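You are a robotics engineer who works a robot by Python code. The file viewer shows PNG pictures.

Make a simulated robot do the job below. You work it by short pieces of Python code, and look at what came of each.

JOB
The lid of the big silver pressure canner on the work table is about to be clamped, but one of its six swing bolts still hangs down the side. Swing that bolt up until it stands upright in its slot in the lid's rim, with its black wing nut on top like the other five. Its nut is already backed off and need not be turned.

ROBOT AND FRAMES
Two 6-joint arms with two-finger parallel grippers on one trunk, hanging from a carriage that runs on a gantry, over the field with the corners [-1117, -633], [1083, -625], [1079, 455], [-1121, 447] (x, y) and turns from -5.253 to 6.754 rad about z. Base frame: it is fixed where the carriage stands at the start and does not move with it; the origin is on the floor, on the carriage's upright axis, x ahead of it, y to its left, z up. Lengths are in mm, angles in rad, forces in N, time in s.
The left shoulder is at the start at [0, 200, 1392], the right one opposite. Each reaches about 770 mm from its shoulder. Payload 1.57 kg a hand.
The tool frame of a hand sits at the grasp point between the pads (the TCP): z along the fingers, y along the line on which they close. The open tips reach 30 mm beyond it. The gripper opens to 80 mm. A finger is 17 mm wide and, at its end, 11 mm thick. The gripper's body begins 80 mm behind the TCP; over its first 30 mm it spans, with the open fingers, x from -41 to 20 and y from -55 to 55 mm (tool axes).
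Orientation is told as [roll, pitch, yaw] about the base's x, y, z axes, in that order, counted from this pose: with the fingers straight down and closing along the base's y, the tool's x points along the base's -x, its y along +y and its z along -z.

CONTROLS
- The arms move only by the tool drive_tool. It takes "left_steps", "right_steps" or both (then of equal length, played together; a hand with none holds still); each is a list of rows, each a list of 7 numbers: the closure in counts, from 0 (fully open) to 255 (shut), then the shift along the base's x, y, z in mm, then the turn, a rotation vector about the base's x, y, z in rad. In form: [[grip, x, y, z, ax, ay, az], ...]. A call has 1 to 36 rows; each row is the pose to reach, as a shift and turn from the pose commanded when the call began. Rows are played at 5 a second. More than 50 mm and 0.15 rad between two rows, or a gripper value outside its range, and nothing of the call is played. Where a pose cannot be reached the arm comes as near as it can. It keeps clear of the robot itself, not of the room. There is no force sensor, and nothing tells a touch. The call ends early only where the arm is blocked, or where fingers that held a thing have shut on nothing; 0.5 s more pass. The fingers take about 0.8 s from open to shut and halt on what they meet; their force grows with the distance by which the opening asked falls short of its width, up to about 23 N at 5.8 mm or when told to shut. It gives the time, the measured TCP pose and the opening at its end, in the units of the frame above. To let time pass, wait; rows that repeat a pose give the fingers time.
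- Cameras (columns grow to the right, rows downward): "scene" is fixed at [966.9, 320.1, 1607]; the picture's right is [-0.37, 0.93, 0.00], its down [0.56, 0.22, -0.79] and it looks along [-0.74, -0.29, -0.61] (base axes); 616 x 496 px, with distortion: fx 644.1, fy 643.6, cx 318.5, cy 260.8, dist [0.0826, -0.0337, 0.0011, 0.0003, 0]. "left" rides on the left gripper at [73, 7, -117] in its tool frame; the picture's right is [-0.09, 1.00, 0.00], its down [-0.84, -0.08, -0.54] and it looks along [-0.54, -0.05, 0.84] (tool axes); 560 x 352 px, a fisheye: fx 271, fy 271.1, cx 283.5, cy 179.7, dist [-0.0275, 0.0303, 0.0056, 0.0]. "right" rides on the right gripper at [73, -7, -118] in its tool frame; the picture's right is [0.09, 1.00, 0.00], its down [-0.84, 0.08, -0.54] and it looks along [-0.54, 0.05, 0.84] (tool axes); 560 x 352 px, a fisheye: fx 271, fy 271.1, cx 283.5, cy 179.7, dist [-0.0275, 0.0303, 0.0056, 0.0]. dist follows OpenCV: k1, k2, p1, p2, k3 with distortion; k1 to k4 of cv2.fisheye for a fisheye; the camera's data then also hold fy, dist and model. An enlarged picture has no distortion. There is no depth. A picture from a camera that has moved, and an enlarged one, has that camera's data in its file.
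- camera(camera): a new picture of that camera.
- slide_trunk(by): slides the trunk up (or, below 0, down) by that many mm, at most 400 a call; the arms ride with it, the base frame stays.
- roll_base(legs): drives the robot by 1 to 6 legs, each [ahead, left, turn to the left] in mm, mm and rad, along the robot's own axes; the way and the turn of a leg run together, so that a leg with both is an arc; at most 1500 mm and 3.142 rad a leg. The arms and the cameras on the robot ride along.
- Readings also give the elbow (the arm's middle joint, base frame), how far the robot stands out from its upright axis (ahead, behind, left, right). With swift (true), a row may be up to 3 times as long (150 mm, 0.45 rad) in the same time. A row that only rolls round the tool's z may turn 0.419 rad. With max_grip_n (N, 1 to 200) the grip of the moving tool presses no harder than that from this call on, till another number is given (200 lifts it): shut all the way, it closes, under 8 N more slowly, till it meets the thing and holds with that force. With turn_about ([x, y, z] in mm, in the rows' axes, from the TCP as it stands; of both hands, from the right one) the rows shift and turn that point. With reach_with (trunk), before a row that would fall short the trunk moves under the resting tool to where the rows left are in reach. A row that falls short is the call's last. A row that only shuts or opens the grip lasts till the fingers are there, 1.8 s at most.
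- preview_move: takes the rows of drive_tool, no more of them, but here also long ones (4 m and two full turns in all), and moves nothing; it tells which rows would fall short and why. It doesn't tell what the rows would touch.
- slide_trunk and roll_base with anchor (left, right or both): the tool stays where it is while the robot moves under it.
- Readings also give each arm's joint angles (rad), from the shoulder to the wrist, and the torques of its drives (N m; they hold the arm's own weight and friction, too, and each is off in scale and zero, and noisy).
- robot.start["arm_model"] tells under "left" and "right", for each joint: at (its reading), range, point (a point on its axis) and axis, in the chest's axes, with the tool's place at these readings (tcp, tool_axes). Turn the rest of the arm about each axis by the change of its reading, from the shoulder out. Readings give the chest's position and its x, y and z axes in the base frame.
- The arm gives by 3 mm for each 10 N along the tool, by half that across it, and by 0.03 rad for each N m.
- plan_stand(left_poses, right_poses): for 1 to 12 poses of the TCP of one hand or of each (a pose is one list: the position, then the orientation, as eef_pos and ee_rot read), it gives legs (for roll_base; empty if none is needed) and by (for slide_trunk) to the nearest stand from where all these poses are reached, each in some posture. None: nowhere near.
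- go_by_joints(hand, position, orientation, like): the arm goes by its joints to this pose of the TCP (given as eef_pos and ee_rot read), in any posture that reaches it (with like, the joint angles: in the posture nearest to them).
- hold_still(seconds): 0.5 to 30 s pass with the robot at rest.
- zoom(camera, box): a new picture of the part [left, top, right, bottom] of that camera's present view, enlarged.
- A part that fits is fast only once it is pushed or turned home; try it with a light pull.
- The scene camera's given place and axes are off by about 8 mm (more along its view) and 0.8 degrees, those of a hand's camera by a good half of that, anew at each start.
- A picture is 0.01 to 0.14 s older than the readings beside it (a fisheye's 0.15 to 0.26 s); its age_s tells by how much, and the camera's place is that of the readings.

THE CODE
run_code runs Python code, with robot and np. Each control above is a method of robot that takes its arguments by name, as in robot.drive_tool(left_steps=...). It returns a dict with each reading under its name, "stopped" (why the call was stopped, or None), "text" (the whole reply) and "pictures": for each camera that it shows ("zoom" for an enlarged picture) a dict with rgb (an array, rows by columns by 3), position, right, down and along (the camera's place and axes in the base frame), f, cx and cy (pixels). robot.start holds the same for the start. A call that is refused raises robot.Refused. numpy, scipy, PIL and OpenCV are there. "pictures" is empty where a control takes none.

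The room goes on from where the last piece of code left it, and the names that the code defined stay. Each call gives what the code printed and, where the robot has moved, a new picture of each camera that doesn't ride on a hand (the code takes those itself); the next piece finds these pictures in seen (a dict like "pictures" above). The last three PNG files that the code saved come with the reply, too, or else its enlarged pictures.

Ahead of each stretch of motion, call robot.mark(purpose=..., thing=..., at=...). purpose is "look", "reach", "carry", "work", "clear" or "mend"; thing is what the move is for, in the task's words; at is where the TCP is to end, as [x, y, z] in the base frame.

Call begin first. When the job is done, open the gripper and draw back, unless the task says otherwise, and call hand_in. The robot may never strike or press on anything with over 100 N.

Request:
begin()

```text
The code runs in /workdir/runs/start0.
clock: 0.0
left_eef_pos: [520.6, 199.1, 1041.0]
left_ee_rot: [0.0, -0.999, 0.0]
left_finger_gap: 80.1
left_joint angles: [0.0, 0.223, 0.0, 1.735, 0.0, -0.958, 0.0]
left_joint torques: [-0.21, 8.68, -0.15, 5.29, -0.02, 0.86, -0.02]
left_elbow: [98.3, 200.6, 1103.3]
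right_eef_pos: [518.8, -199.7, 1041.6]
right_ee_rot: [-0.001, -1.001, 0.001]
right_finger_gap: 80.2
right_joint angles: [0.0, 0.223, 0.0, 1.737, 0.0, -0.96, 0.0]
right_joint torques: [0.85, 12.27, -0.9, 5.24, -0.01, 0.86, 0.02]
right_elbow: [98.6, -200.8, 1104.3]
trunk travel left (down, up): [-551.0, 85.0]
robot x, y, heading: [-0.6, -3.8, -0.003]
stands out: [549.0, 94.0, 263.0, 263.0]
chest position: [-0.4, 0.0, 1391.8]
chest axes: [[1.0, 0.0, 0.0], [0.0, 1.0, 0.0], [0.0, 0.0, 1.0]]
at 0 s; pictures: scene
```

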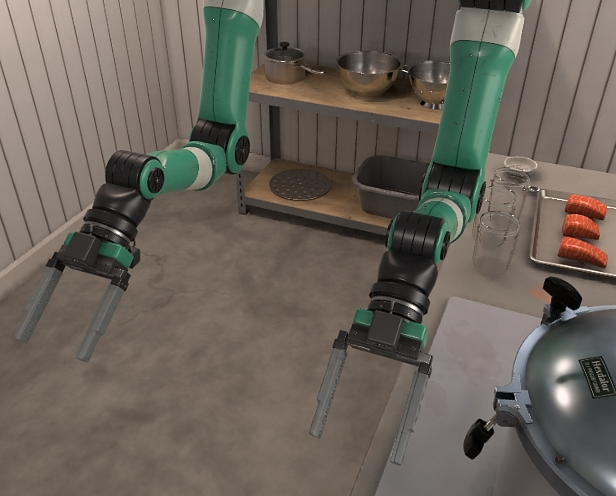

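```python
from PIL import Image
import cv2
print(robot.start.keys())
print(robot.start['arm_model'])
for k,v in robot.start['pictures'].items():
    print(k,{a:b for a,b in v.items() if a!='rgb'})
def save(p,name,s=1):
    im=Image.fromarray(p['rgb'])
    if s!=1: im=im.resize((int(im.width*s),int(im.height*s)),Image.LANCZOS)
    im.save(name)
r=robot.camera(camera='left'); pl0=r['pictures']['left']; save(pl0,'l.png',2)
print({a:b for a,b in pl0.items() if a!='rgb'})
r=robot.camera(camera='right'); pr0=r['pictures']['right']; save(pr0,'r.png',2)
r=robot.zoom(camera='scene',box=[436,316,616,496]); z0=r['pictures']['zoom']; save(z0,'z.png')
print({a:b for a,b in z0.items() if a!='rgb'},z0['rgb'].shape)
```

```text
dict_keys(['stopped', 'text', 'clock', 'left_eef_pos', 'left_ee_rot', 'left_finger_gap', 'left_joint angles', 'left_joint torques', 'left_elbow', 'right_eef_pos', 'right_ee_rot', 'right_finger_gap', 'right_joint angles', 'right_joint torques', 'right_elbow', 'trunk travel left (down, up)', 'robot x, y, heading', 'stands out', 'chest position', 'chest axes', 'pictures', 'arm_model'])
{'left': {'at': [0.0, 0.2241, 0.0, 1.73433, 0.0, -0.95853, -0.00017], 'range': [[-1.8675, 1.8675], [-1.15192, 2.16421], [0.0, 0.0], [0.03491, 2.56563], [-2.86234, 2.86234], [-0.95993, 2.00713], [-3.00197, 3.00197]], 'point': [[0.0, 199.6, 95.2], [0.0, 199.6, 0.0], [20.2, 199.6, -88.6], [99.9, 199.6, -287.9], [182.2, 199.6, -290.4], [330.2, 199.6, -229.9], [389.1, 199.6, -267.7]], 'axis': [[0.0, 0.0, 1.0], [0.0, -1.0, 0.0], [0.0, 0.0, 0.0], [0.0, -1.0, 0.0], [-0.9258, 0.0, -0.3781], [0.0, -1.0, 0.0], [-0.8415, 0.0, 0.5403]], 'slides': [False, False, False, False, False, False, False], 'tcp': [519.5, 199.6, -351.5], 'tool_axes': [[-0.5403, 0.0001, -0.8415], [0.0, 1.0, 0.0001], [0.8415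, 0.0, -0.5403]]}, 'right': {'at': [0.0, 0.22393, 0.0, 1.73695, 0.00035, -0.95993, -0.00052], 'range': [[-1.8675, 1.8675], [-1.15192, 2.16421], [0.0, 0.0], [0.03491, 2.56563], [-2.86234, 2.86234], [-0.95993, 2.00713], [-3.00197, 3.00197]], 'point': [[0.0, -199.6, 95.2], [0.0, -199.6, 0.0], [20.2, -199.6, -88.6], [99.9, -199.6, -287.9], [182.2, -199.6, -290.2], [330.0, -199.6, -229.4], [389.0, -199.6, -267.1]], 'axis': [[0.0, 0.0, -1.0], [-0.0001, -1.0, 0.0], [0.0, 0.0, 0.0], [-0.0001, -1.0, 0.0], [0.9249, -0.0001, 0.3803], [0.0001, -1.0, -0.0003], [0.842, 0.0002, -0.5395]], 'slides': [False, False, False, False, False, False, False], 'tcp': [519.5, -199.5, -350.8], 'tool_axes': [[-0.5395, -0.0003, -0.842], [-0.0004, 1.0, -0.0002], [0.842, 0.0002, -0.5395]]}}
scene {'position': array([ 966.9,  320.1, 1607. ]), 'right': array([-0.3694,  0.9293,  0.    ]), 'down': array([ 0.5638,  0.2241, -0.7949]), 'along': array([-0.7387, -0.2937, -0.6067]), 'f': 644.1, 'cx': 318.5, 'cy': 260.8, 'fy': 643.6, 'dist': array([ 0.0826, -0.0337,  0.0011,  0.0003,  0.    ]), 'model': 'radial', 'age_s': 0.108}
right {'position': array([ 381.9, -207.1, 1043.2]), 'right': array([-0.0501,  0.9956, -0.0789]), 'down': array([-0.0052,  0.0787,  0.9969]), 'along': array([0.9987, 0.0504, 0.0012]), 'f': 271.0, 'cx': 283.5, 'cy': 179.7, 'fy': 271.1, 'dist': array([-0.0275,  0.0303,  0.0056,  0.    ]), 'model': 'fisheye', 'age_s': 0.24}
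left {'position': array([ 381.3,  208. , 1041.4]), 'right': array([0.0507, 0.9956, 0.0784]), 'down': array([-0.0048, -0.0783,  0.9969]), 'along': array([ 9.988e-01, -5.090e-02,  8.000e-04]), 'f': 271.0, 'cx': 283.5, 'cy': 179.7, 'fy': 271.1, 'dist': array([-0.0275,  0.0303,  0.0056,  0.    ]), 'model': 'fisheye', 'age_s': 0.191}
{'position': array([ 381.3,  208. , 1041.4]), 'right': array([0.0507, 0.9956, 0.0784]), 'down': array([-0.0048, -0.0783,  0.9969]), 'along': array([ 9.988e-01, -5.090e-02,  8.000e-04]), 'f': 271.0, 'cx': 283.5, 'cy': 179.7, 'fy': 271.1, 'dist': array([-0.0275,  0.0303,  0.0056,  0.    ]), 'model': 'fisheye', 'age_s': 0.191}
{'position': array([ 966.9,  320.1, 1607. ]), 'right': array([-0.3694,  0.9293,  0.    ]), 'down': array([ 0.5638,  0.2241, -0.7949]), 'along': array([-0.7387, -0.2937, -0.6067]), 'f': 1811.6, 'cx': -266.5, 'cy': -152.6, 'age_s': 0.108} (500, 616, 3)
at 0 s; pictures: l.png, r.png, z.png
```

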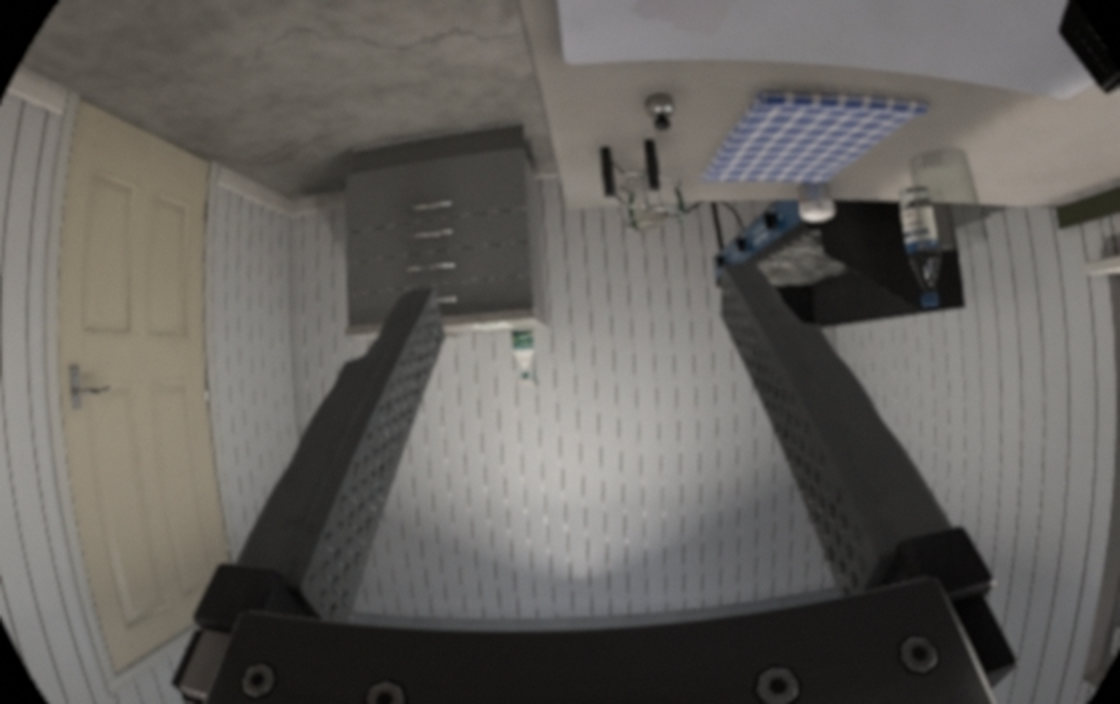

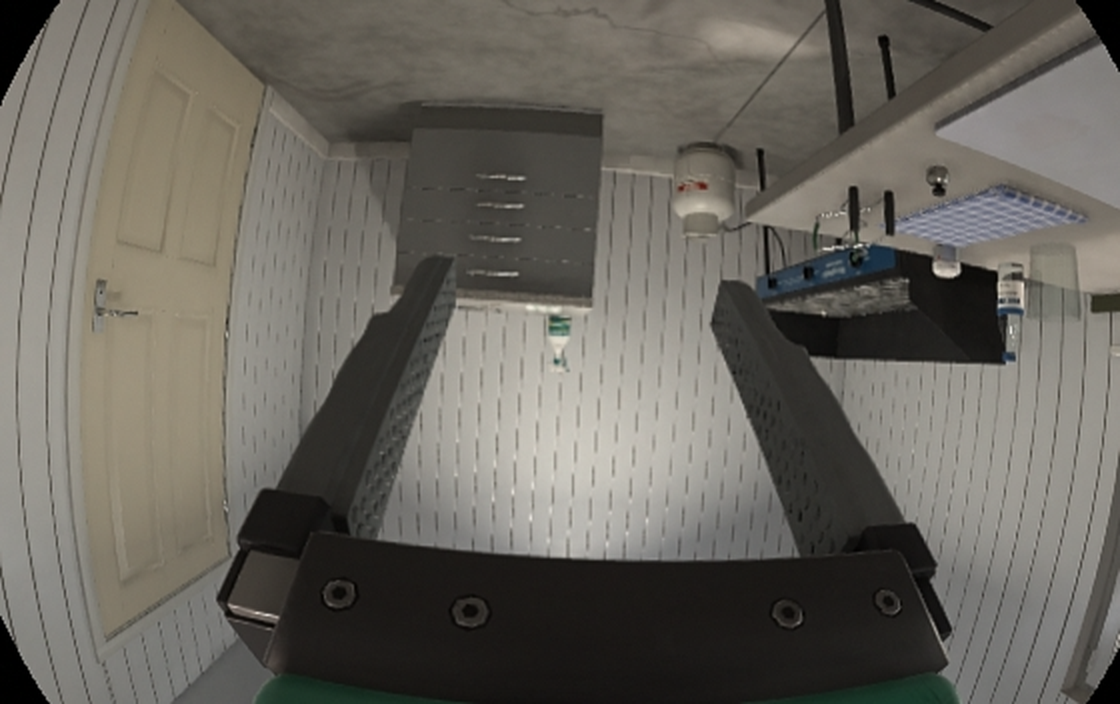

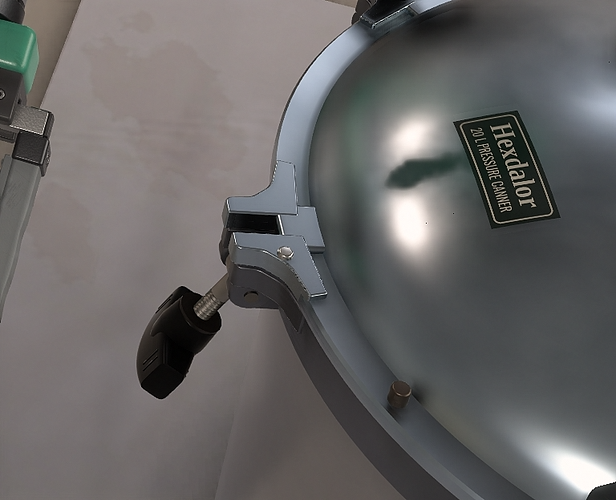

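```python
r=robot.zoom(camera='scene',box=[450,375,560,465]); z1=r['pictures']['zoom']; save(z1,'z1.png',2)
r=robot.zoom(camera='scene',box=[516,260,616,340]); z2=r['pictures']['zoom']; save(z2,'z2.png',2)
r=robot.zoom(camera='scene',box=[306,246,616,496]); z3=r['pictures']['zoom']; save(z3,'z3.png',2)
for z in (z1,z2,z3): print({a:b for a,b in z.items() if a!='rgb'},z['rgb'].shape)
```

```text
{'position': array([ 966.9,  320.1, 1607. ]), 'right': array([-0.3694,  0.9293,  0.    ]), 'down': array([ 0.5638,  0.2241, -0.7949]), 'along': array([-0.7387, -0.2937, -0.6067]), 'f': 3613.1, 'cx': -724.9, 'cy': -632.0, 'age_s': 0.108} (500, 616, 3)
{'position': array([ 966.9,  320.1, 1607. ]), 'right': array([-0.3694,  0.9293,  0.    ]), 'down': array([ 0.5638,  0.2241, -0.7949]), 'along': array([-0.7387, -0.2937, -0.6067]), 'f': 4061.5, 'cx': -1232.5, 'cy': 5.7, 'age_s': 0.108} (500, 616, 3)
{'position': array([ 966.9,  320.1, 1607. ]), 'right': array([-0.3694,  0.9293,  0.    ]), 'down': array([ 0.5638,  0.2241, -0.7949]), 'along': array([-0.7387, -0.2937, -0.6067]), 'f': 1299.5, 'cx': 25.1, 'cy': 30.3, 'age_s': 0.108} (500, 616, 3)
at 0 s; pictures: z1.png, z2.png, z3.png
```

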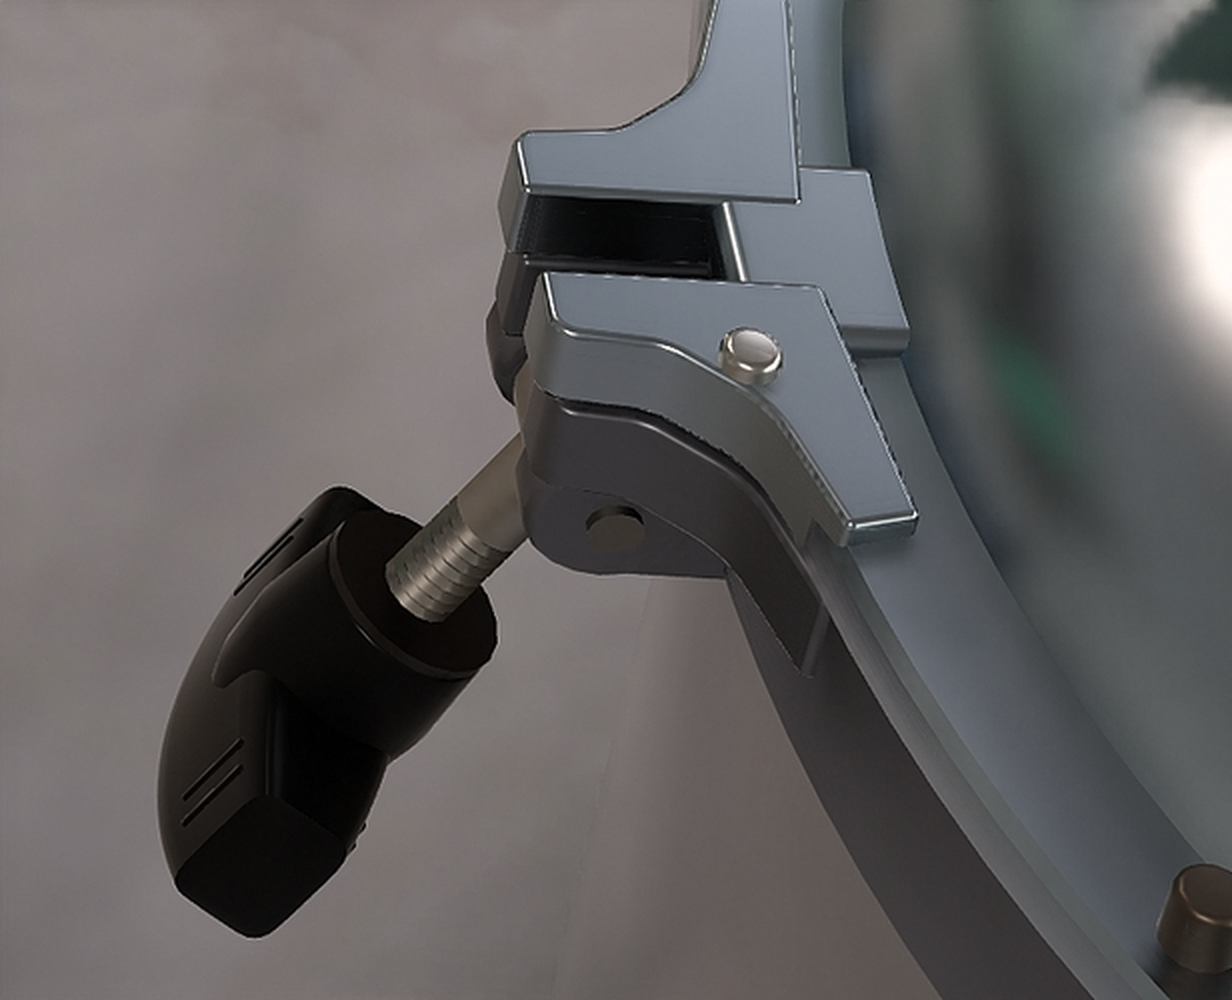

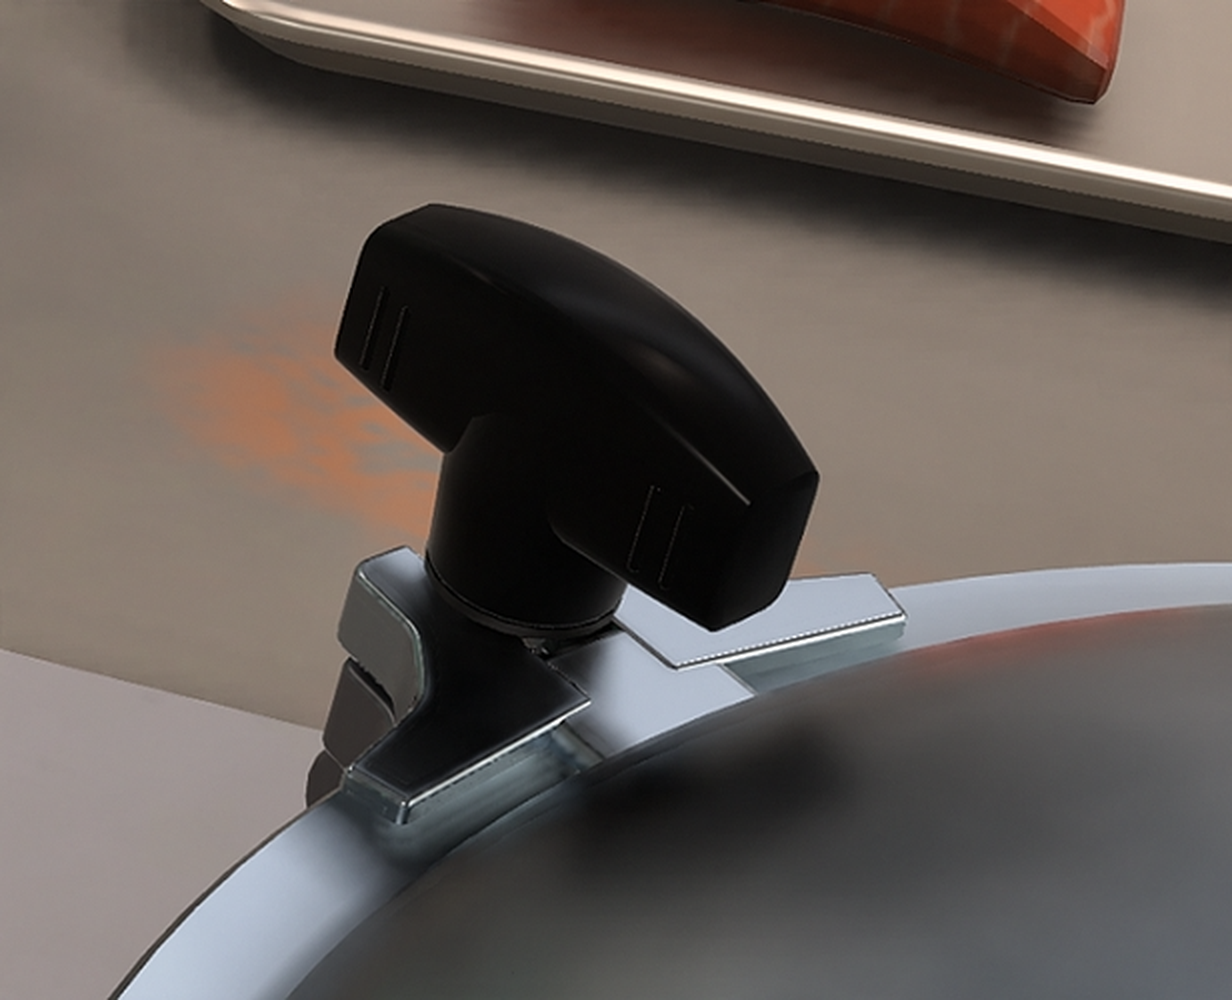

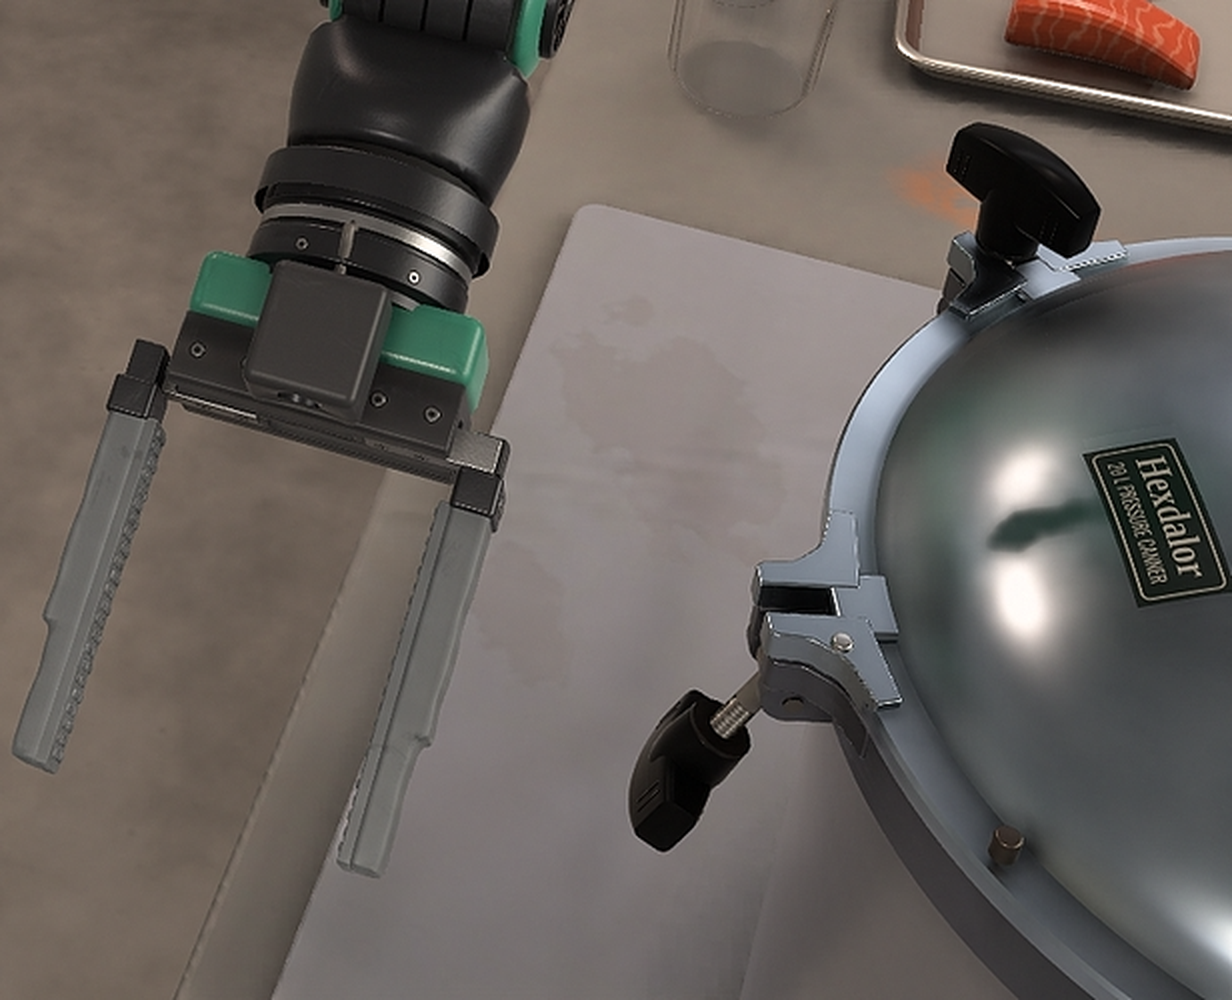

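```python
from scipy.spatial.transform import Rotation as Rot
np.set_printoptions(precision=3,suppress=True,linewidth=160)
def ray(p,u,v):
    f=p['f']; fy=p.get('fy',f)
    K=np.array([[f,0,p['cx']],[0,fy,p['cy']],[0,0,1.]])
    pt=np.array([[[u,v]]],float)
    m=p.get('model')
    if m=='fisheye':
        x=(u-p['cx'])/f; y=(v-p['cy'])/fy; td=np.hypot(x,y); k=p['dist']; t=td
        for i in range(30):
            g=t*(1+k[0]*t**2+k[1]*t**4+k[2]*t**6+k[3]*t**8)-td
            dg=1+3*k[0]*t**2+5*k[1]*t**4+7*k[2]*t**6+9*k[3]*t**8
            t-=g/dg
        c=np.array([np.sin(t)*x/td,np.sin(t)*y/td,np.cos(t)])
    elif m=='radial':
        x,y=cv2.undistortPoints(pt,K,p['dist'])[0,0]; c=np.array([x,y,1])
    else:
        c=np.array([(u-p['cx'])/f,(v-p['cy'])/fy,1])
    d=c[0]*p['right']+c[1]*p['down']+c[2]*p['along']
    return np.array(p['position'],float),d/np.linalg.norm(d)
def proj(p,X):
    X=np.atleast_2d(X)-p['position']
    c=np.stack([X@p['right'],X@p['down'],X@p['along']],1)
    f=p['f']; fy=p.get('fy',f); m=p.get('model')
    if m=='fisheye':
        rr=np.hypot(c[:,0],c[:,1]); t=np.arctan2(rr,c[:,2]); k=p['dist']
        td=t*(1+k[0]*t**2+k[1]*t**4+k[2]*t**6+k[3]*t**8)
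        x=td*c[:,0]/rr; y=td*c[:,1]/rr
    else:
        x=c[:,0]/c[:,2]; y=c[:,1]/c[:,2]
        if m=='radial':
            k1,k2,p1,p2,k3=p['dist']; r2=x*x+y*y; s=1+k1*r2+k2*r2**2+k3*r2**3
            x,y=x*s+2*p1*x*y+p2*(r2+2*x*x), y*s+p1*(r2+2*y*y)+2*p2*x*y
    return np.stack([f*x+p['cx'],fy*y+p['cy']],1)
def ray2(p,u,v,s=2): return ray(p,(u+0.5)/s-0.5,(v+0.5)/s-0.5)
def atz(r,z): o,d=r; return o+d*(z-o[2])/d[2]
def tri(*rs):
    A=np.zeros((3,3));b=np.zeros(3)
    for o,d in rs:
        M=np.eye(3)-np.outer(d,d);A+=M;b+=M@o
    X=np.linalg.solve(A,b)
    return X,[round(float(np.linalg.norm(np.cross(X-o,d))),1) for o,d in rs]
sc=robot.start['pictures']['scene']
print('mat corner',tri(ray2(pl0,563,64),ray2(pr0,934,131)))
print('weight',tri(ray2(pl0,660,108),ray2(pr0,937,177)))
print('cloth',tri(ray2(pl0,758,94),ray2(pr0,1003,185)))
print('nut',tri(ray2(pl0,1095,40),ray2(z1,265,865)))
for z in (950,1000,1050,1100,1150):
    print(z,'slot',atz(ray2(z1,527,190),z),atz(ray2(z1,546,274),z),atz(ray2(z1,798,200),z),atz(ray2(z1,820,287),z),'nut2',atz(ray2(z2,522,590),z),'nut',atz(ray2(z1,300,700),z))
r=robot.zoom(camera='left',box=[470,0,560,70]); zl=r['pictures']['zoom']; 
a=zl['rgb'].astype(float)/255; Image.fromarray((255*a**0.5).astype(np.uint8)).save('zl.png')
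```

```text
mat corner (array([831.221, 202.315, 761.997]), [4.8, 4.8])
weight (array([948.215, 306.604, 759.265]), [5.3, 5.3])
cloth (array([920.368, 417.779, 753.91 ]), [7.0, 7.0])
nut (array([461.12 , 320.745, 975.145]), [9.7, 9.7])
950 slot [344.409 324.841 950.   ] [356.551 329.059 950.   ] [334.113 354.925 950.   ] [346.691 359.168 950.   ] nut2 [140.401 383.411 950.   ] nut [427.903 313.835 950.   ]
1000 slot [ 391.783  324.48  1000.   ] [ 403.     328.377 1000.   ] [ 382.27   352.275 1000.   ] [ 393.891  356.195 1000.   ] nut2 [ 203.3    378.592 1000.   ] nut [ 468.922  314.312 1000.   ]
1050 slot [ 439.157  324.119 1050.   ] [ 449.45   327.696 1050.   ] [ 430.428  349.625 1050.   ] [ 441.092  353.222 1050.   ] nut2 [ 266.2    373.774 1050.   ] nut [ 509.942  314.789 1050.   ]
1100 slot [ 486.53   323.758 1100.   ] [ 495.9    327.014 1100.   ] [ 478.585  346.974 1100.   ] [ 488.292  350.249 1100.   ] nut2 [ 329.099  368.956 1100.   ] nut [ 550.961  315.265 1100.   ]
1150 slot [ 533.904  323.397 1150.   ] [ 542.35   326.332 1150.   ] [ 526.742  344.324 1150.   ] [ 535.492  347.275 1150.   ] nut2 [ 391.999  364.138 1150.   ] nut [ 591.981  315.742 1150.   ]
at 0 s; pictures: zl.png
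```

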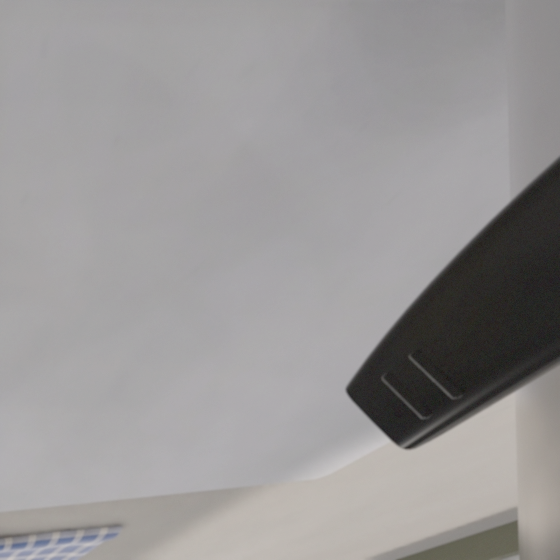

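```python
for n,a,b in [('outer corner',(347,390),(175,878)),('inner corner',(405,447),(275,797)),('rib1 o',(383,376),(185,825)),('rib1 i',(424,417),(243,767)),('rib2 o',(411,356),(183,800)),('rib2 i',(455,398),(243,740))]:
    print(n,tri(ray(zl,*a),ray2(z1,*b)))
# scene camera check against the finger tips
R0=np.diag([-1.,1,-1])
def Rof(rpy): return Rot.from_euler('xyz',rpy).as_matrix()@R0
def rpyof(R): return Rot.from_matrix(R@R0).as_euler('xyz')
st=robot.start
r=robot.zoom(camera='scene',box=[290,370,430,480]); z4=r['pictures']['zoom']
r=robot.zoom(camera='scene',box=[0,270,130,375]); z5=r['pictures']['zoom']
from PIL import ImageDraw
def overlay(p,pts,name,s=2,lines=(),gamma=1):
    a=(255*(p['rgb']/255.)**gamma).astype(np.uint8)
    im=Image.fromarray(a); im=im.resize((im.width*s,im.height*s),Image.LANCZOS); d=ImageDraw.Draw(im)
    if len(pts):
      for u,v in (proj(p,np.array(pts))+.5)*s-.5: d.ellipse([u-3,v-3,u+3,v+3],outline=(255,0,0))
    for L in lines:
        q=(proj(p,np.array(L))+.5)*s-.5; d.line([tuple(x) for x in q],fill=(0,255,0))
    im.save(name)
for h,z,n in (('left',z4,'a.png'),('right',z5,'b.png')):
    P=np.array(st[h+'_eef_pos']);R=Rof(st[h+'_ee_rot'])
    pts=[P+R@[x,s*y,30] for s in(-1,1) for y in (40,51) for x in(-8.5,8.5)]
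    overlay(z,pts,n)
print(Rof(st['left_ee_rot']))
```

```text
outer corner (array([464.823, 312.768, 972.969]), [9.9, 9.9])
inner corner (array([462.218, 319.773, 987.581]), [9.4, 9.4])
rib1 o (array([459.621, 312.175, 975.342]), [9.7, 9.7])
rib1 i (array([457.726, 316.059, 985.35 ]), [9.6, 9.6])
rib2 o (array([456.145, 311.414, 975.288]), [10.0, 10.0])
rib2 i (array([454.093, 315.325, 985.27 ]), [9.7, 9.7])
[[-0.541  0.     0.841]
 [ 0.     1.     0.   ]
 [-0.841  0.    -0.541]]
at 0 s; pictures: a.png, b.png
```

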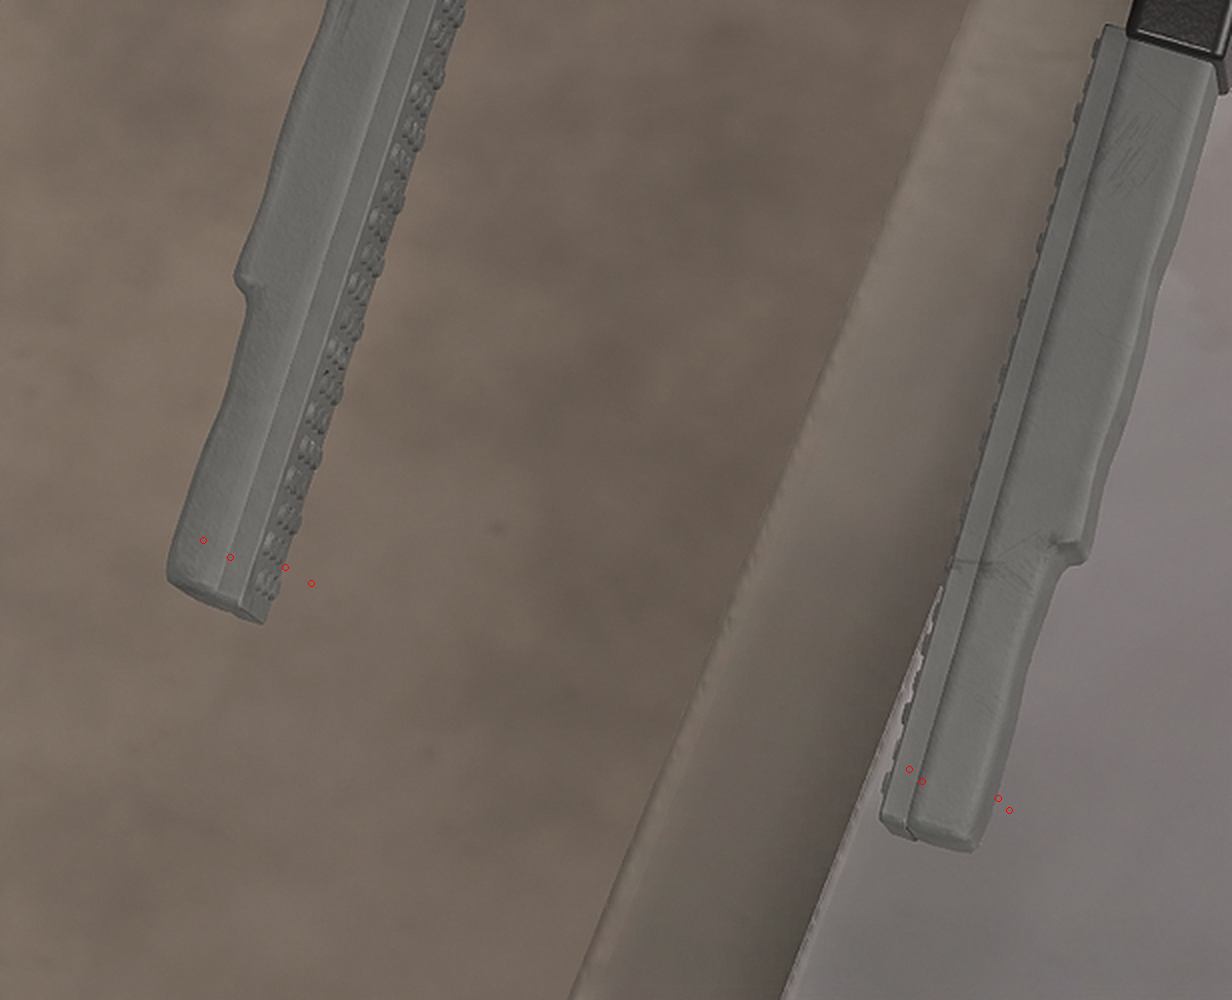

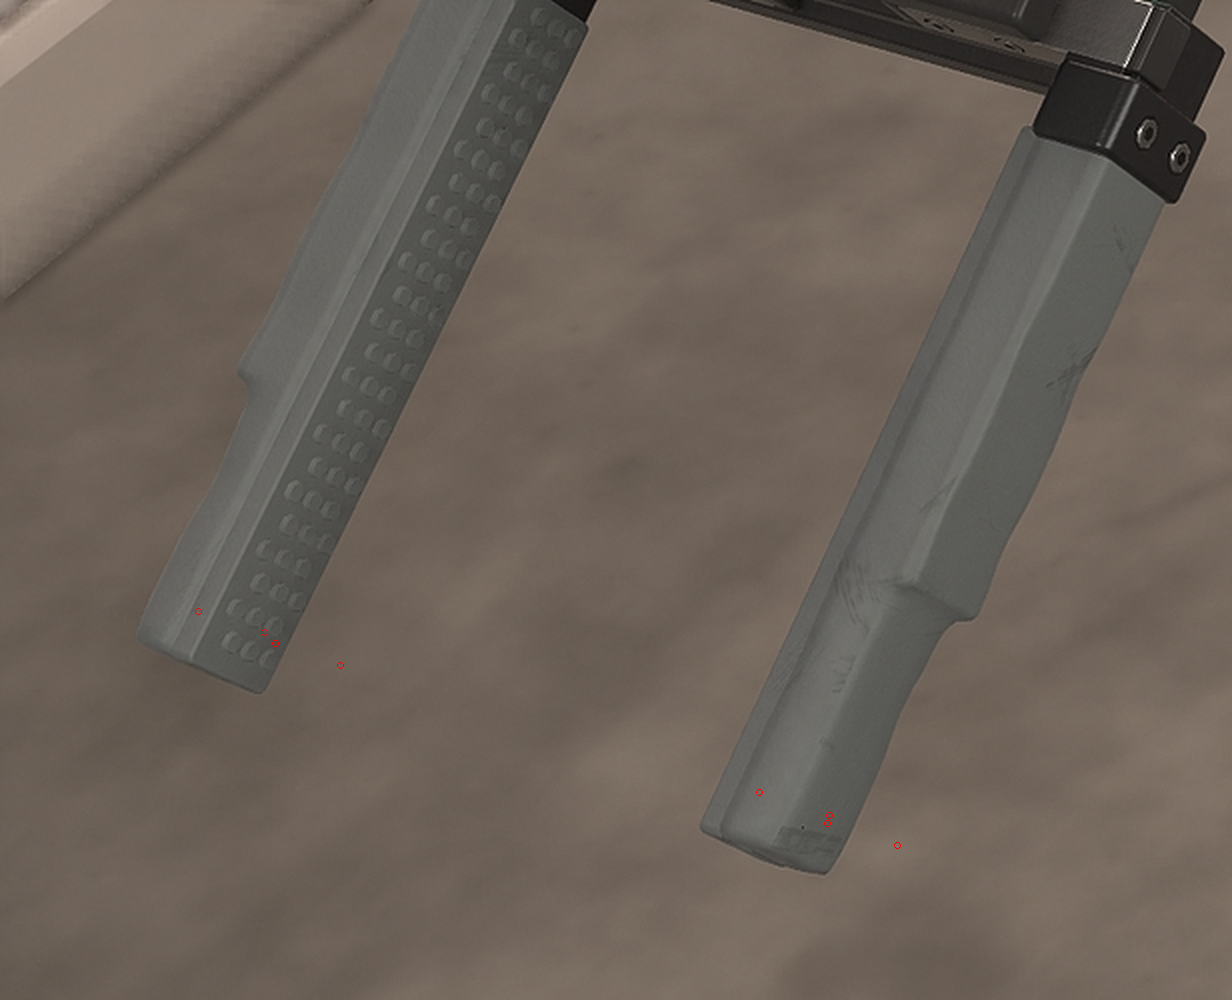

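```python
def zoomc(c,box):
    return robot.zoom(camera=c,box=box)['pictures']['zoom']
f1=zoomc('left',[90,130,280,320]); f2=zoomc('left',[330,120,520,310])
P=np.array(st['left_eef_pos']);R=Rof(st['left_ee_rot'])
def fingerlines(P,R,g=80.1):
    L=[]
    for s in(-1,1):
        L.append([P+R@[x,s*g/2,z] for x,z in((-8.5,-70),(-8.5,30),(8.5,30),(8.5,-70))])
        L.append([P+R@[8.5,s*y,30] for y in (g/2,g/2+11)])
    return L
overlay(f1,[],'a.png',lines=fingerlines(P,R),gamma=.6);overlay(f2,[],'b.png',lines=fingerlines(P,R),gamma=.6)
for z in (f1,f2,zl): print({a:b for a,b in z.items() if a!='rgb'},z['rgb'].shape)
overlay(z1,[],'c.png',gamma=.45)
```

```text
{'position': array([ 381.3,  208. , 1041.4]), 'right': array([0.051, 0.996, 0.078]), 'down': array([-0.005, -0.078,  0.997]), 'along': array([ 0.999, -0.051,  0.001]), 'f': 576.9, 'cx': 567.5, 'cy': 139.8, 'age_s': 0.191} (560, 560, 3)
{'position': array([ 381.3,  208. , 1041.4]), 'right': array([0.051, 0.996, 0.078]), 'down': array([-0.005, -0.078,  0.997]), 'along': array([ 0.999, -0.051,  0.001]), 'f': 483.7, 'cx': -84.6, 'cy': 176.9, 'age_s': 0.191} (560, 560, 3)
{'position': array([ 381.3,  208. , 1041.4]), 'right': array([0.051, 0.996, 0.078]), 'down': array([-0.005, -0.078,  0.997]), 'along': array([ 0.999, -0.051,  0.001]), 'f': 345.4, 'cx': -181.0, 'cy': 740.6, 'age_s': 0.191} (560, 560, 3)
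at 0 s; pictures: a.png, b.png, c.png
```

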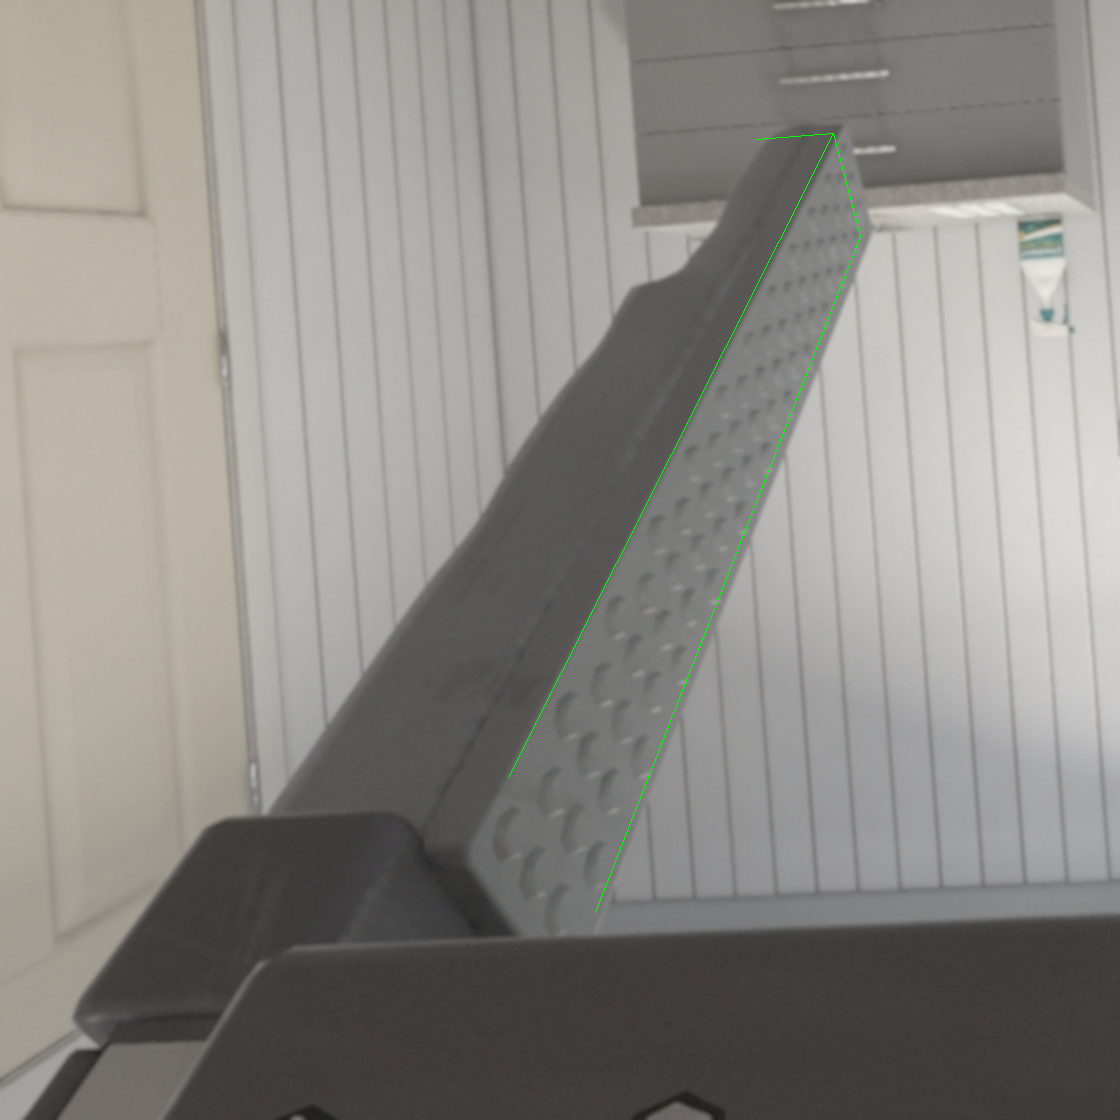

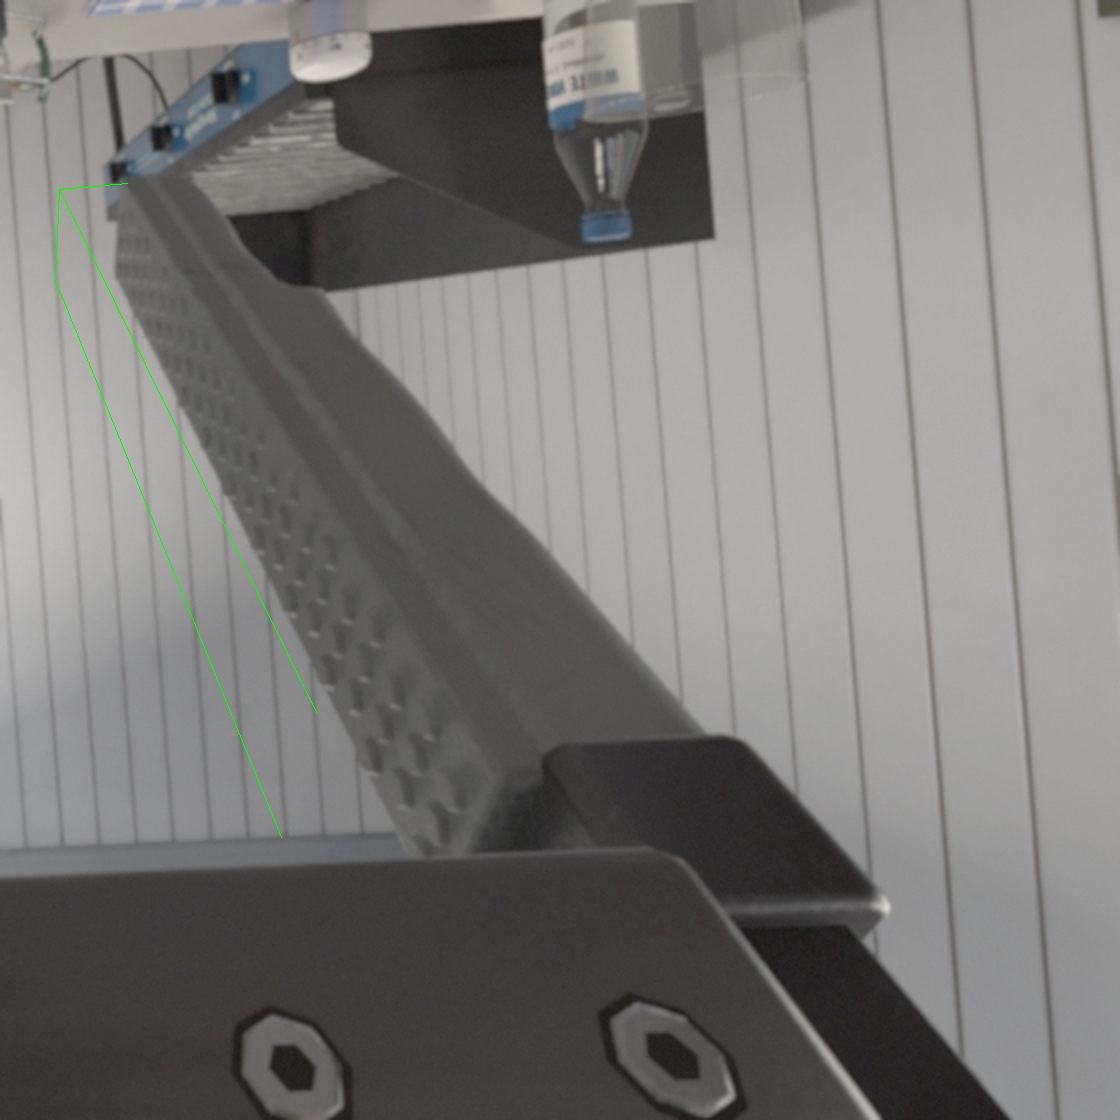

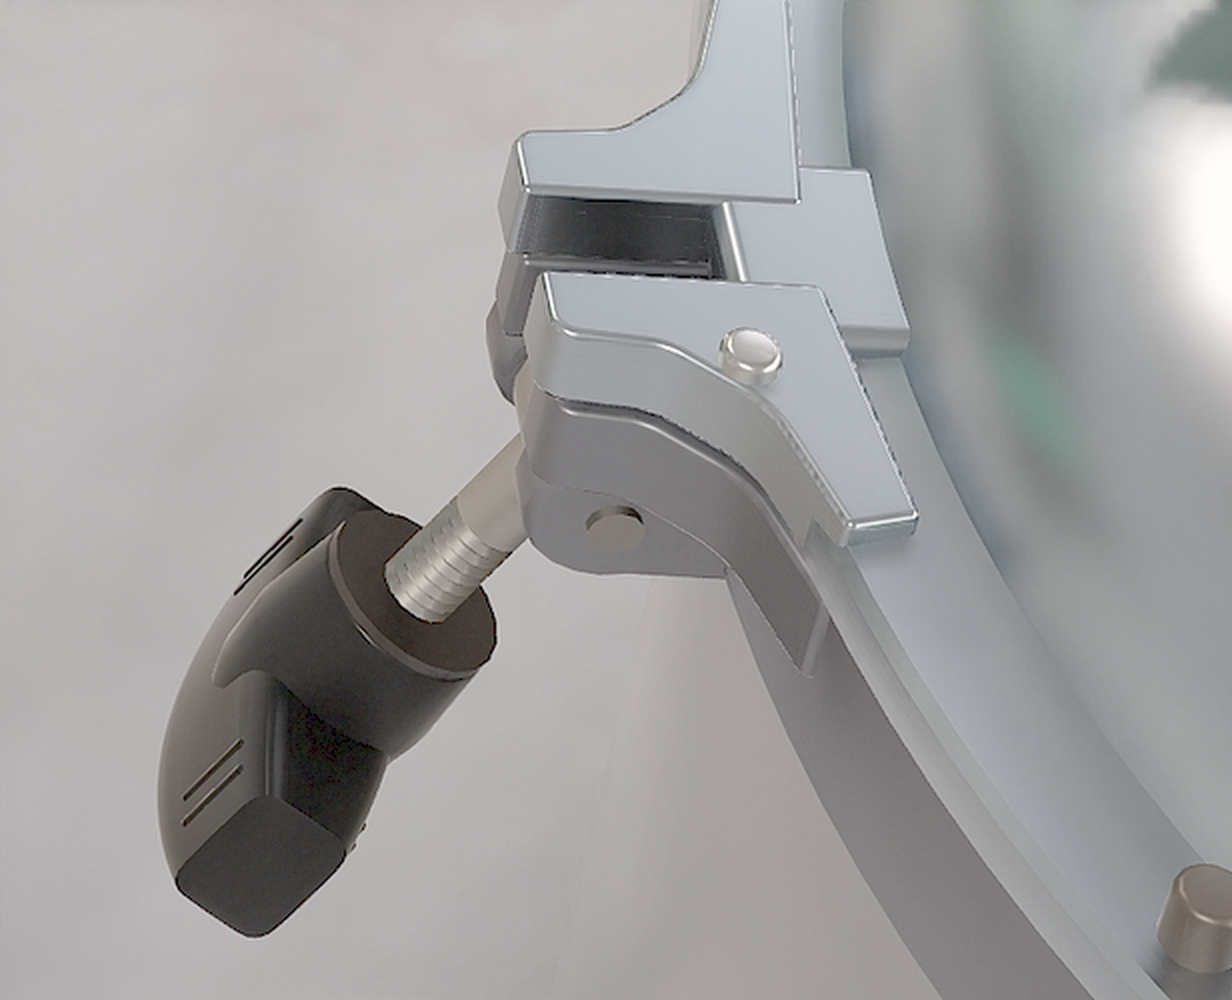

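```python
from scipy.optimize import least_squares
def corr(p,x):
    q=dict(p); C=np.stack([p['right'],p['down'],p['along']],1)
    q['position']=np.array(p['position'])+C@x[:3]
    C2=C@Rot.from_rotvec(x[3:]).as_matrix()
    q['right'],q['down'],q['along']=C2.T
    return q
def ang_pt(r,X):
    o,d=r; v=X-o; return np.cross(d,v/np.linalg.norm(v))
def ang_line(r,A,B):
    o,d=r; n=np.cross(A-o,B-o); return d@n/np.linalg.norm(n)
PL=np.array(st['left_eef_pos']);RL=Rof(st['left_ee_rot']);PR=np.array(st['right_eef_pos']);RR=Rof(st['right_ee_rot'])
TL=lambda *v:PL+RL@np.array(v,float); TR=lambda *v:PR+RR@np.array(v,float)
def resL(x):
    a=corr(f1,x);b=corr(f2,x); s=0.003; o=[]
    o+=list(ang_pt(ray2(a,843,126),TL(8.5,-40,30))/s)+list(ang_pt(ray2(a,871,231),TL(-8.5,-40,30))/s)
    o+=list(ang_pt(ray2(b,125,180),TL(8.5,40,30))/s)+list(ang_pt(ray2(b,115,274),TL(-8.5,40,30))/s)
    s=0.006
    o+=[ang_line(ray2(a,597,930),TL(-8.5,-40,30),TL(-8.5,-40,0))/s,ang_line(ray2(a,470,858),TL(8.5,-40,30),TL(8.5,-40,0))/s]
    o+=[ang_line(ray2(b,415,853),TL(-8.5,40,30),TL(-8.5,40,0))/s,ang_line(ray2(b,500,790),TL(8.5,40,30),TL(8.5,40,0))/s]
    for c,p,q in((a,(200,0),(261,810)),(b,(1052,0),(1113,770)),(b,(877,0),(949,900))):
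        n=np.cross(ray2(c,*p)[1],ray2(c,*q)[1]); o.append(n[2]/np.linalg.norm(n)/0.003)
    return np.array(o+list(x[:3]/[4,4,10])+list(x[3:]/0.008))
sL=least_squares(resL,np.zeros(6)); print(sL.x,sL.fun)
def resS(x):
    a=corr(z4,x);b=corr(z5,x); s=0.001;o=[]
    for c,uv,X in((a,(240,607),TL(-8.5,-40,30)),(a,(265,624),TL(8.5,-40,30)),(a,(880,818),TL(-8.5,40,30)),(a,(890,833),TL(8.5,40,30)),
                  (b,(193,665),TR(-8.5,-40,30)),(b,(263,695),TR(8.5,-40,30)),(b,(699,829),TR(-8.5,40,30))):
        o+=list(ang_pt(ray2(c,*uv),X)/s)
    return np.array(o+list(x[:3]/[7,7,16])+list(x[3:]/0.012))
sS=least_squares(resS,np.zeros(6)); print(sS.x,sS.fun)
M=[('outer corner',(347,390),(175,878)),('inner corner',(405,447),(275,797)),('rib1 o',(383,376),(185,825)),('rib1 i',(424,417),(243,767)),('rib2 o',(411,356),(183,800)),('rib2 i',(455,398),(243,740))]
for n,a,b in M: print(n,tri(ray(corr(zl,sL.x),*a),ray2(corr(z1,sS.x),*b)))
```

```text
[-4.43  -0.394 16.081  0.002 -0.006 -0.002] [ 0.357  1.056  0.231 -0.434 -1.595  0.361 -0.49   1.415 -0.833  0.268 -1.178 -0.193  0.73  -0.45  -1.222  1.293 -0.056  0.126  0.37  -1.108 -0.098  1.608
  0.223 -0.806 -0.247]
[ 2.719 -0.334  7.822  0.004  0.003 -0.001] [ 0.72  -0.371 -0.412  0.919 -0.167 -0.612 -0.766 -0.065  0.559 -0.429  0.541  0.232 -0.211  0.078  0.076  0.708  0.035 -0.543 -0.932 -0.019  0.688  0.388
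 -0.048  0.489  0.322  0.265 -0.105]
outer corner (array([471.276, 308.123, 979.605]), [0.2, 0.2])
inner corner (array([469.271, 315.518, 993.482]), [0.8, 0.8])
rib1 o (array([466.387, 307.704, 981.886]), [0.4, 0.4])
rib1 i (array([464.881, 311.882, 991.381]), [0.6, 0.6])
rib2 o (array([463.1  , 307.051, 981.836]), [0.1, 0.1])
rib2 i (array([461.435, 311.268, 991.312]), [0.5, 0.5])
at 0 s; pictures: none, as the robot has not moved
```

```python
Z1=corr(z1,sS.x); ZL=corr(zl,sL.x)
names='Hx Hy Hz phi th psi Lw b0 b1 t r1 r2 rb0 rb1 tn bh e htop sw ro ri ew'.split()
x0=np.array([430,340,1025,0.33,2.4,0,35,55,72,7,29,25,58,69,8,35,14,30,6,12,-15,38.])
def frames(q,th=None):
    H=np.array([q['Hx'],q['Hy'],q['Hz']]); a=np.array([np.cos(q['phi']),np.sin(q['phi']),0]); er=np.array([a[1],-a[0],0]); ez=np.array([0,0,1.])
    th=q['th'] if th is None else th
    b=np.cos(th)*ez+np.sin(th)*er; n0=np.cross(b,a)
    w=np.cos(q['psi'])*a+np.sin(q['psi'])*n0; n=np.cross(b,w)
    return H,a,er,ez,b,w,n
def obs(q):
    H,a,er,ez,b,w,n=frames(q); N=lambda x,y,z:H+x*w+y*b+z*n; G=lambda x,y,z:H+x*a+y*er+z*ez
    o=[]
    for (nm,ul,us),X in zip(M,[N(q['Lw'],q['b1'],q['t']),N(q['Lw'],q['b0'],q['t']),N(q['r1'],q['rb1'],q['tn']),N(q['r1'],q['rb0'],q['tn']),N(q['r2'],q['rb1'],q['tn']),N(q['r2'],q['rb0'],q['tn'])]):
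        o+=[(ray(ZL,*ul),X),(ray2(Z1,*us),X)]
    for uv,X in [((350,855),N(q['Lw'],q['b0'],-q['t'])),((255,941),N(q['Lw'],q['b1'],-q['t'])),((245,577),N(-q['r1'],q['rb1'],q['tn'])),((302,520),N(-q['r1'],q['rb0'],q['tn'])),((236,594),N(-q['r2'],q['rb1'],q['tn'])),((293,540),N(-q['r2'],q['rb0'],q['tn'])),
        ((416,591),N(0,q['bh'],0)),((615,528),G(q['e'],0,0)),((525,192),G(-q['sw'],q['ro'],q['htop'])),((544,272),G(q['sw'],q['ro'],q['htop'])),((799,203),G(-q['sw'],q['ri'],q['htop'])),((821,285),G(q['sw'],q['ri'],q['htop'])),
        ((554,331),G(q['e'],q['ro'],q['htop'])),((514,131),G(-q['e'],q['ro'],q['htop']))]:
        o.append((ray2(Z1,*uv),X))
    return o
def resG(x):
    q=dict(zip(names,x)); o=[]
    for (c,d),X in obs(q): o+=list(np.cross(d,X-c))
    return np.array(o+list((x-x0)*1e-3))
sG=least_squares(resG,x0); q=dict(zip(names,sG.x)); print({k:round(v,2) for k,v in q.items()},np.abs(sG.fun).max())
H,a,er,ez,b,w,n=frames(q); print(H,a,er,b,w,n)
print('nut2 base',atz(ray2(corr(z2,sS.x),522,585),H[2]+q['htop']+2))
Z3=corr(z3,sS.x)
rim=np.array([atz(ray2(Z3,*uv),H[2]+q['htop']-6) for uv in[(828,480),(850,400),(900,340),(1200,238),(930,790),(1000,890),(1100,980)]])
s=least_squares(lambda c:np.hypot(rim[:,0]-c[0],rim[:,1]-c[1])-c[2],[380,500,170]);print(s.x,s.fun)
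SC=corr(sc,sS.x)
for nm,uv in(('jar',(490,265)),('jar2',(503,215)),('tray',(530,262)),('edge',(440,280)),('edge',(352,495))): print(nm,atz(ray(SC,*uv),760))
```

```text
{'Hx': np.float64(439.28), 'Hy': np.float64(337.55), 'Hz': np.float64(1027.7), 'phi': np.float64(0.32), 'th': np.float64(2.69), 'psi': np.float64(0.35), 'Lw': np.float64(24.5), 'b0': np.float64(43.84), 'b1': np.float64(60.0), 't': np.float64(4.97), 'r1': np.float64(19.83), 'r2': np.float64(16.55), 'rb0': np.float64(46.69), 'rb1': np.float64(57.24), 'tn': np.float64(7.32), 'bh': np.float64(30.26), 'e': np.float64(12.79), 'htop': np.float64(28.65), 'sw': np.float64(5.21), 'ro': np.float64(10.74), 'ri': np.float64(-16.1), 'ew': np.float64(38.0)} 0.727352195585409
[ 439.279  337.553 1027.698] [0.95  0.314 0.   ] [ 0.314 -0.95   0.   ] [ 0.136 -0.413 -0.901] [0.989 0.005 0.147] [-0.056 -0.911  0.409]
nut2 base [ 267.974  374.86  1058.35 ]
[381.289 502.552 165.74 ] [-0.503  1.284  0.584 -0.621 -2.803  0.806  1.253]
jar [-198.333  259.265  760.   ]
jar2 [-406.814  254.05   760.   ]
tray [-240.688  336.315  760.   ]
edge [-108.159  172.264  760.   ]
edge [430.606 165.823 760.   ]
at 0 s; pictures: none, as the robot has not moved
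```

```python
Z2=corr(z2,sS.x)
A=atz(ray2(Z2,336,355),H[2]+q['b0']);B=atz(ray2(Z2,715,632),H[2]+q['b0']);C=atz(ray2(Z2,778,598),H[2]+q['b0']);print(A,B,np.linalg.norm(A-B),np.linalg.norm(C-B))
rb=[atz(ray2(Z2,*uv),H[2]+q['rb0']) for uv in((363,371),(385,390),(632,571),(661,590))];print([np.linalg.norm(rb[0]-rb[3]),np.linalg.norm(rb[1]-rb[2])])
z6=zoomc('scene',[456,410,506,462]); overlay(z6,[],'a.png',gamma=.4)
overlay(z2,[],'b.png',gamma=.4)
def model_lines(q,th=None):
    H,a,er,ez,b,w,n=frames(q,th); N=lambda x,y,z:H+x*w+y*b+z*n; G=lambda x,y,z:H+x*a+y*er+z*ez
    L=[[G(-q['e'],0,0),G(q['e'],0,0)],[H,N(0,q['b1']+5,0)]]
    for s in(-1,1):
        L.append([N(s*q['Lw'],y,z) for y,z in((q['b0'],q['t']),(q['b1'],q['t']),(q['b1'],-q['t']),(q['b0'],-q['t']),(q['b0'],q['t']))])
        L.append([G(s*q['e'],q['ro'],q['htop']),G(s*q['sw'],q['ro'],q['htop']),G(s*q['sw'],q['ri'],q['htop'])])
        L.append([G(s*q['e'],3*np.cos(t),3*np.sin(t)) for t in np.linspace(0,6.283,20)])
    L.append([N(10.5*np.cos(t),q['bh'],10.5*np.sin(t)) for t in np.linspace(0,6.283,30)])
    return L
overlay(Z1,[],'c.png',lines=model_lines(q),gamma=.5)
print('wall',[ (lambda o,d:abs(np.cross(d[:2]/np.linalg.norm(d[:2]),np.array([384,503])-o[:2])))(*ray(ZL,*uv)) for uv in((507,20),(518,500))])
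```

```text
[ 254.651  352.355 1071.542] [ 284.975  391.896 1071.542] 49.83012435045896 9.345055324191941
[np.float64(39.2410883933477), np.float64(32.470310723743104)]
wall [np.float64(153.47438706305118), np.float64(157.19486516839044)]
at 0 s; pictures: a.png, b.png, c.png
```

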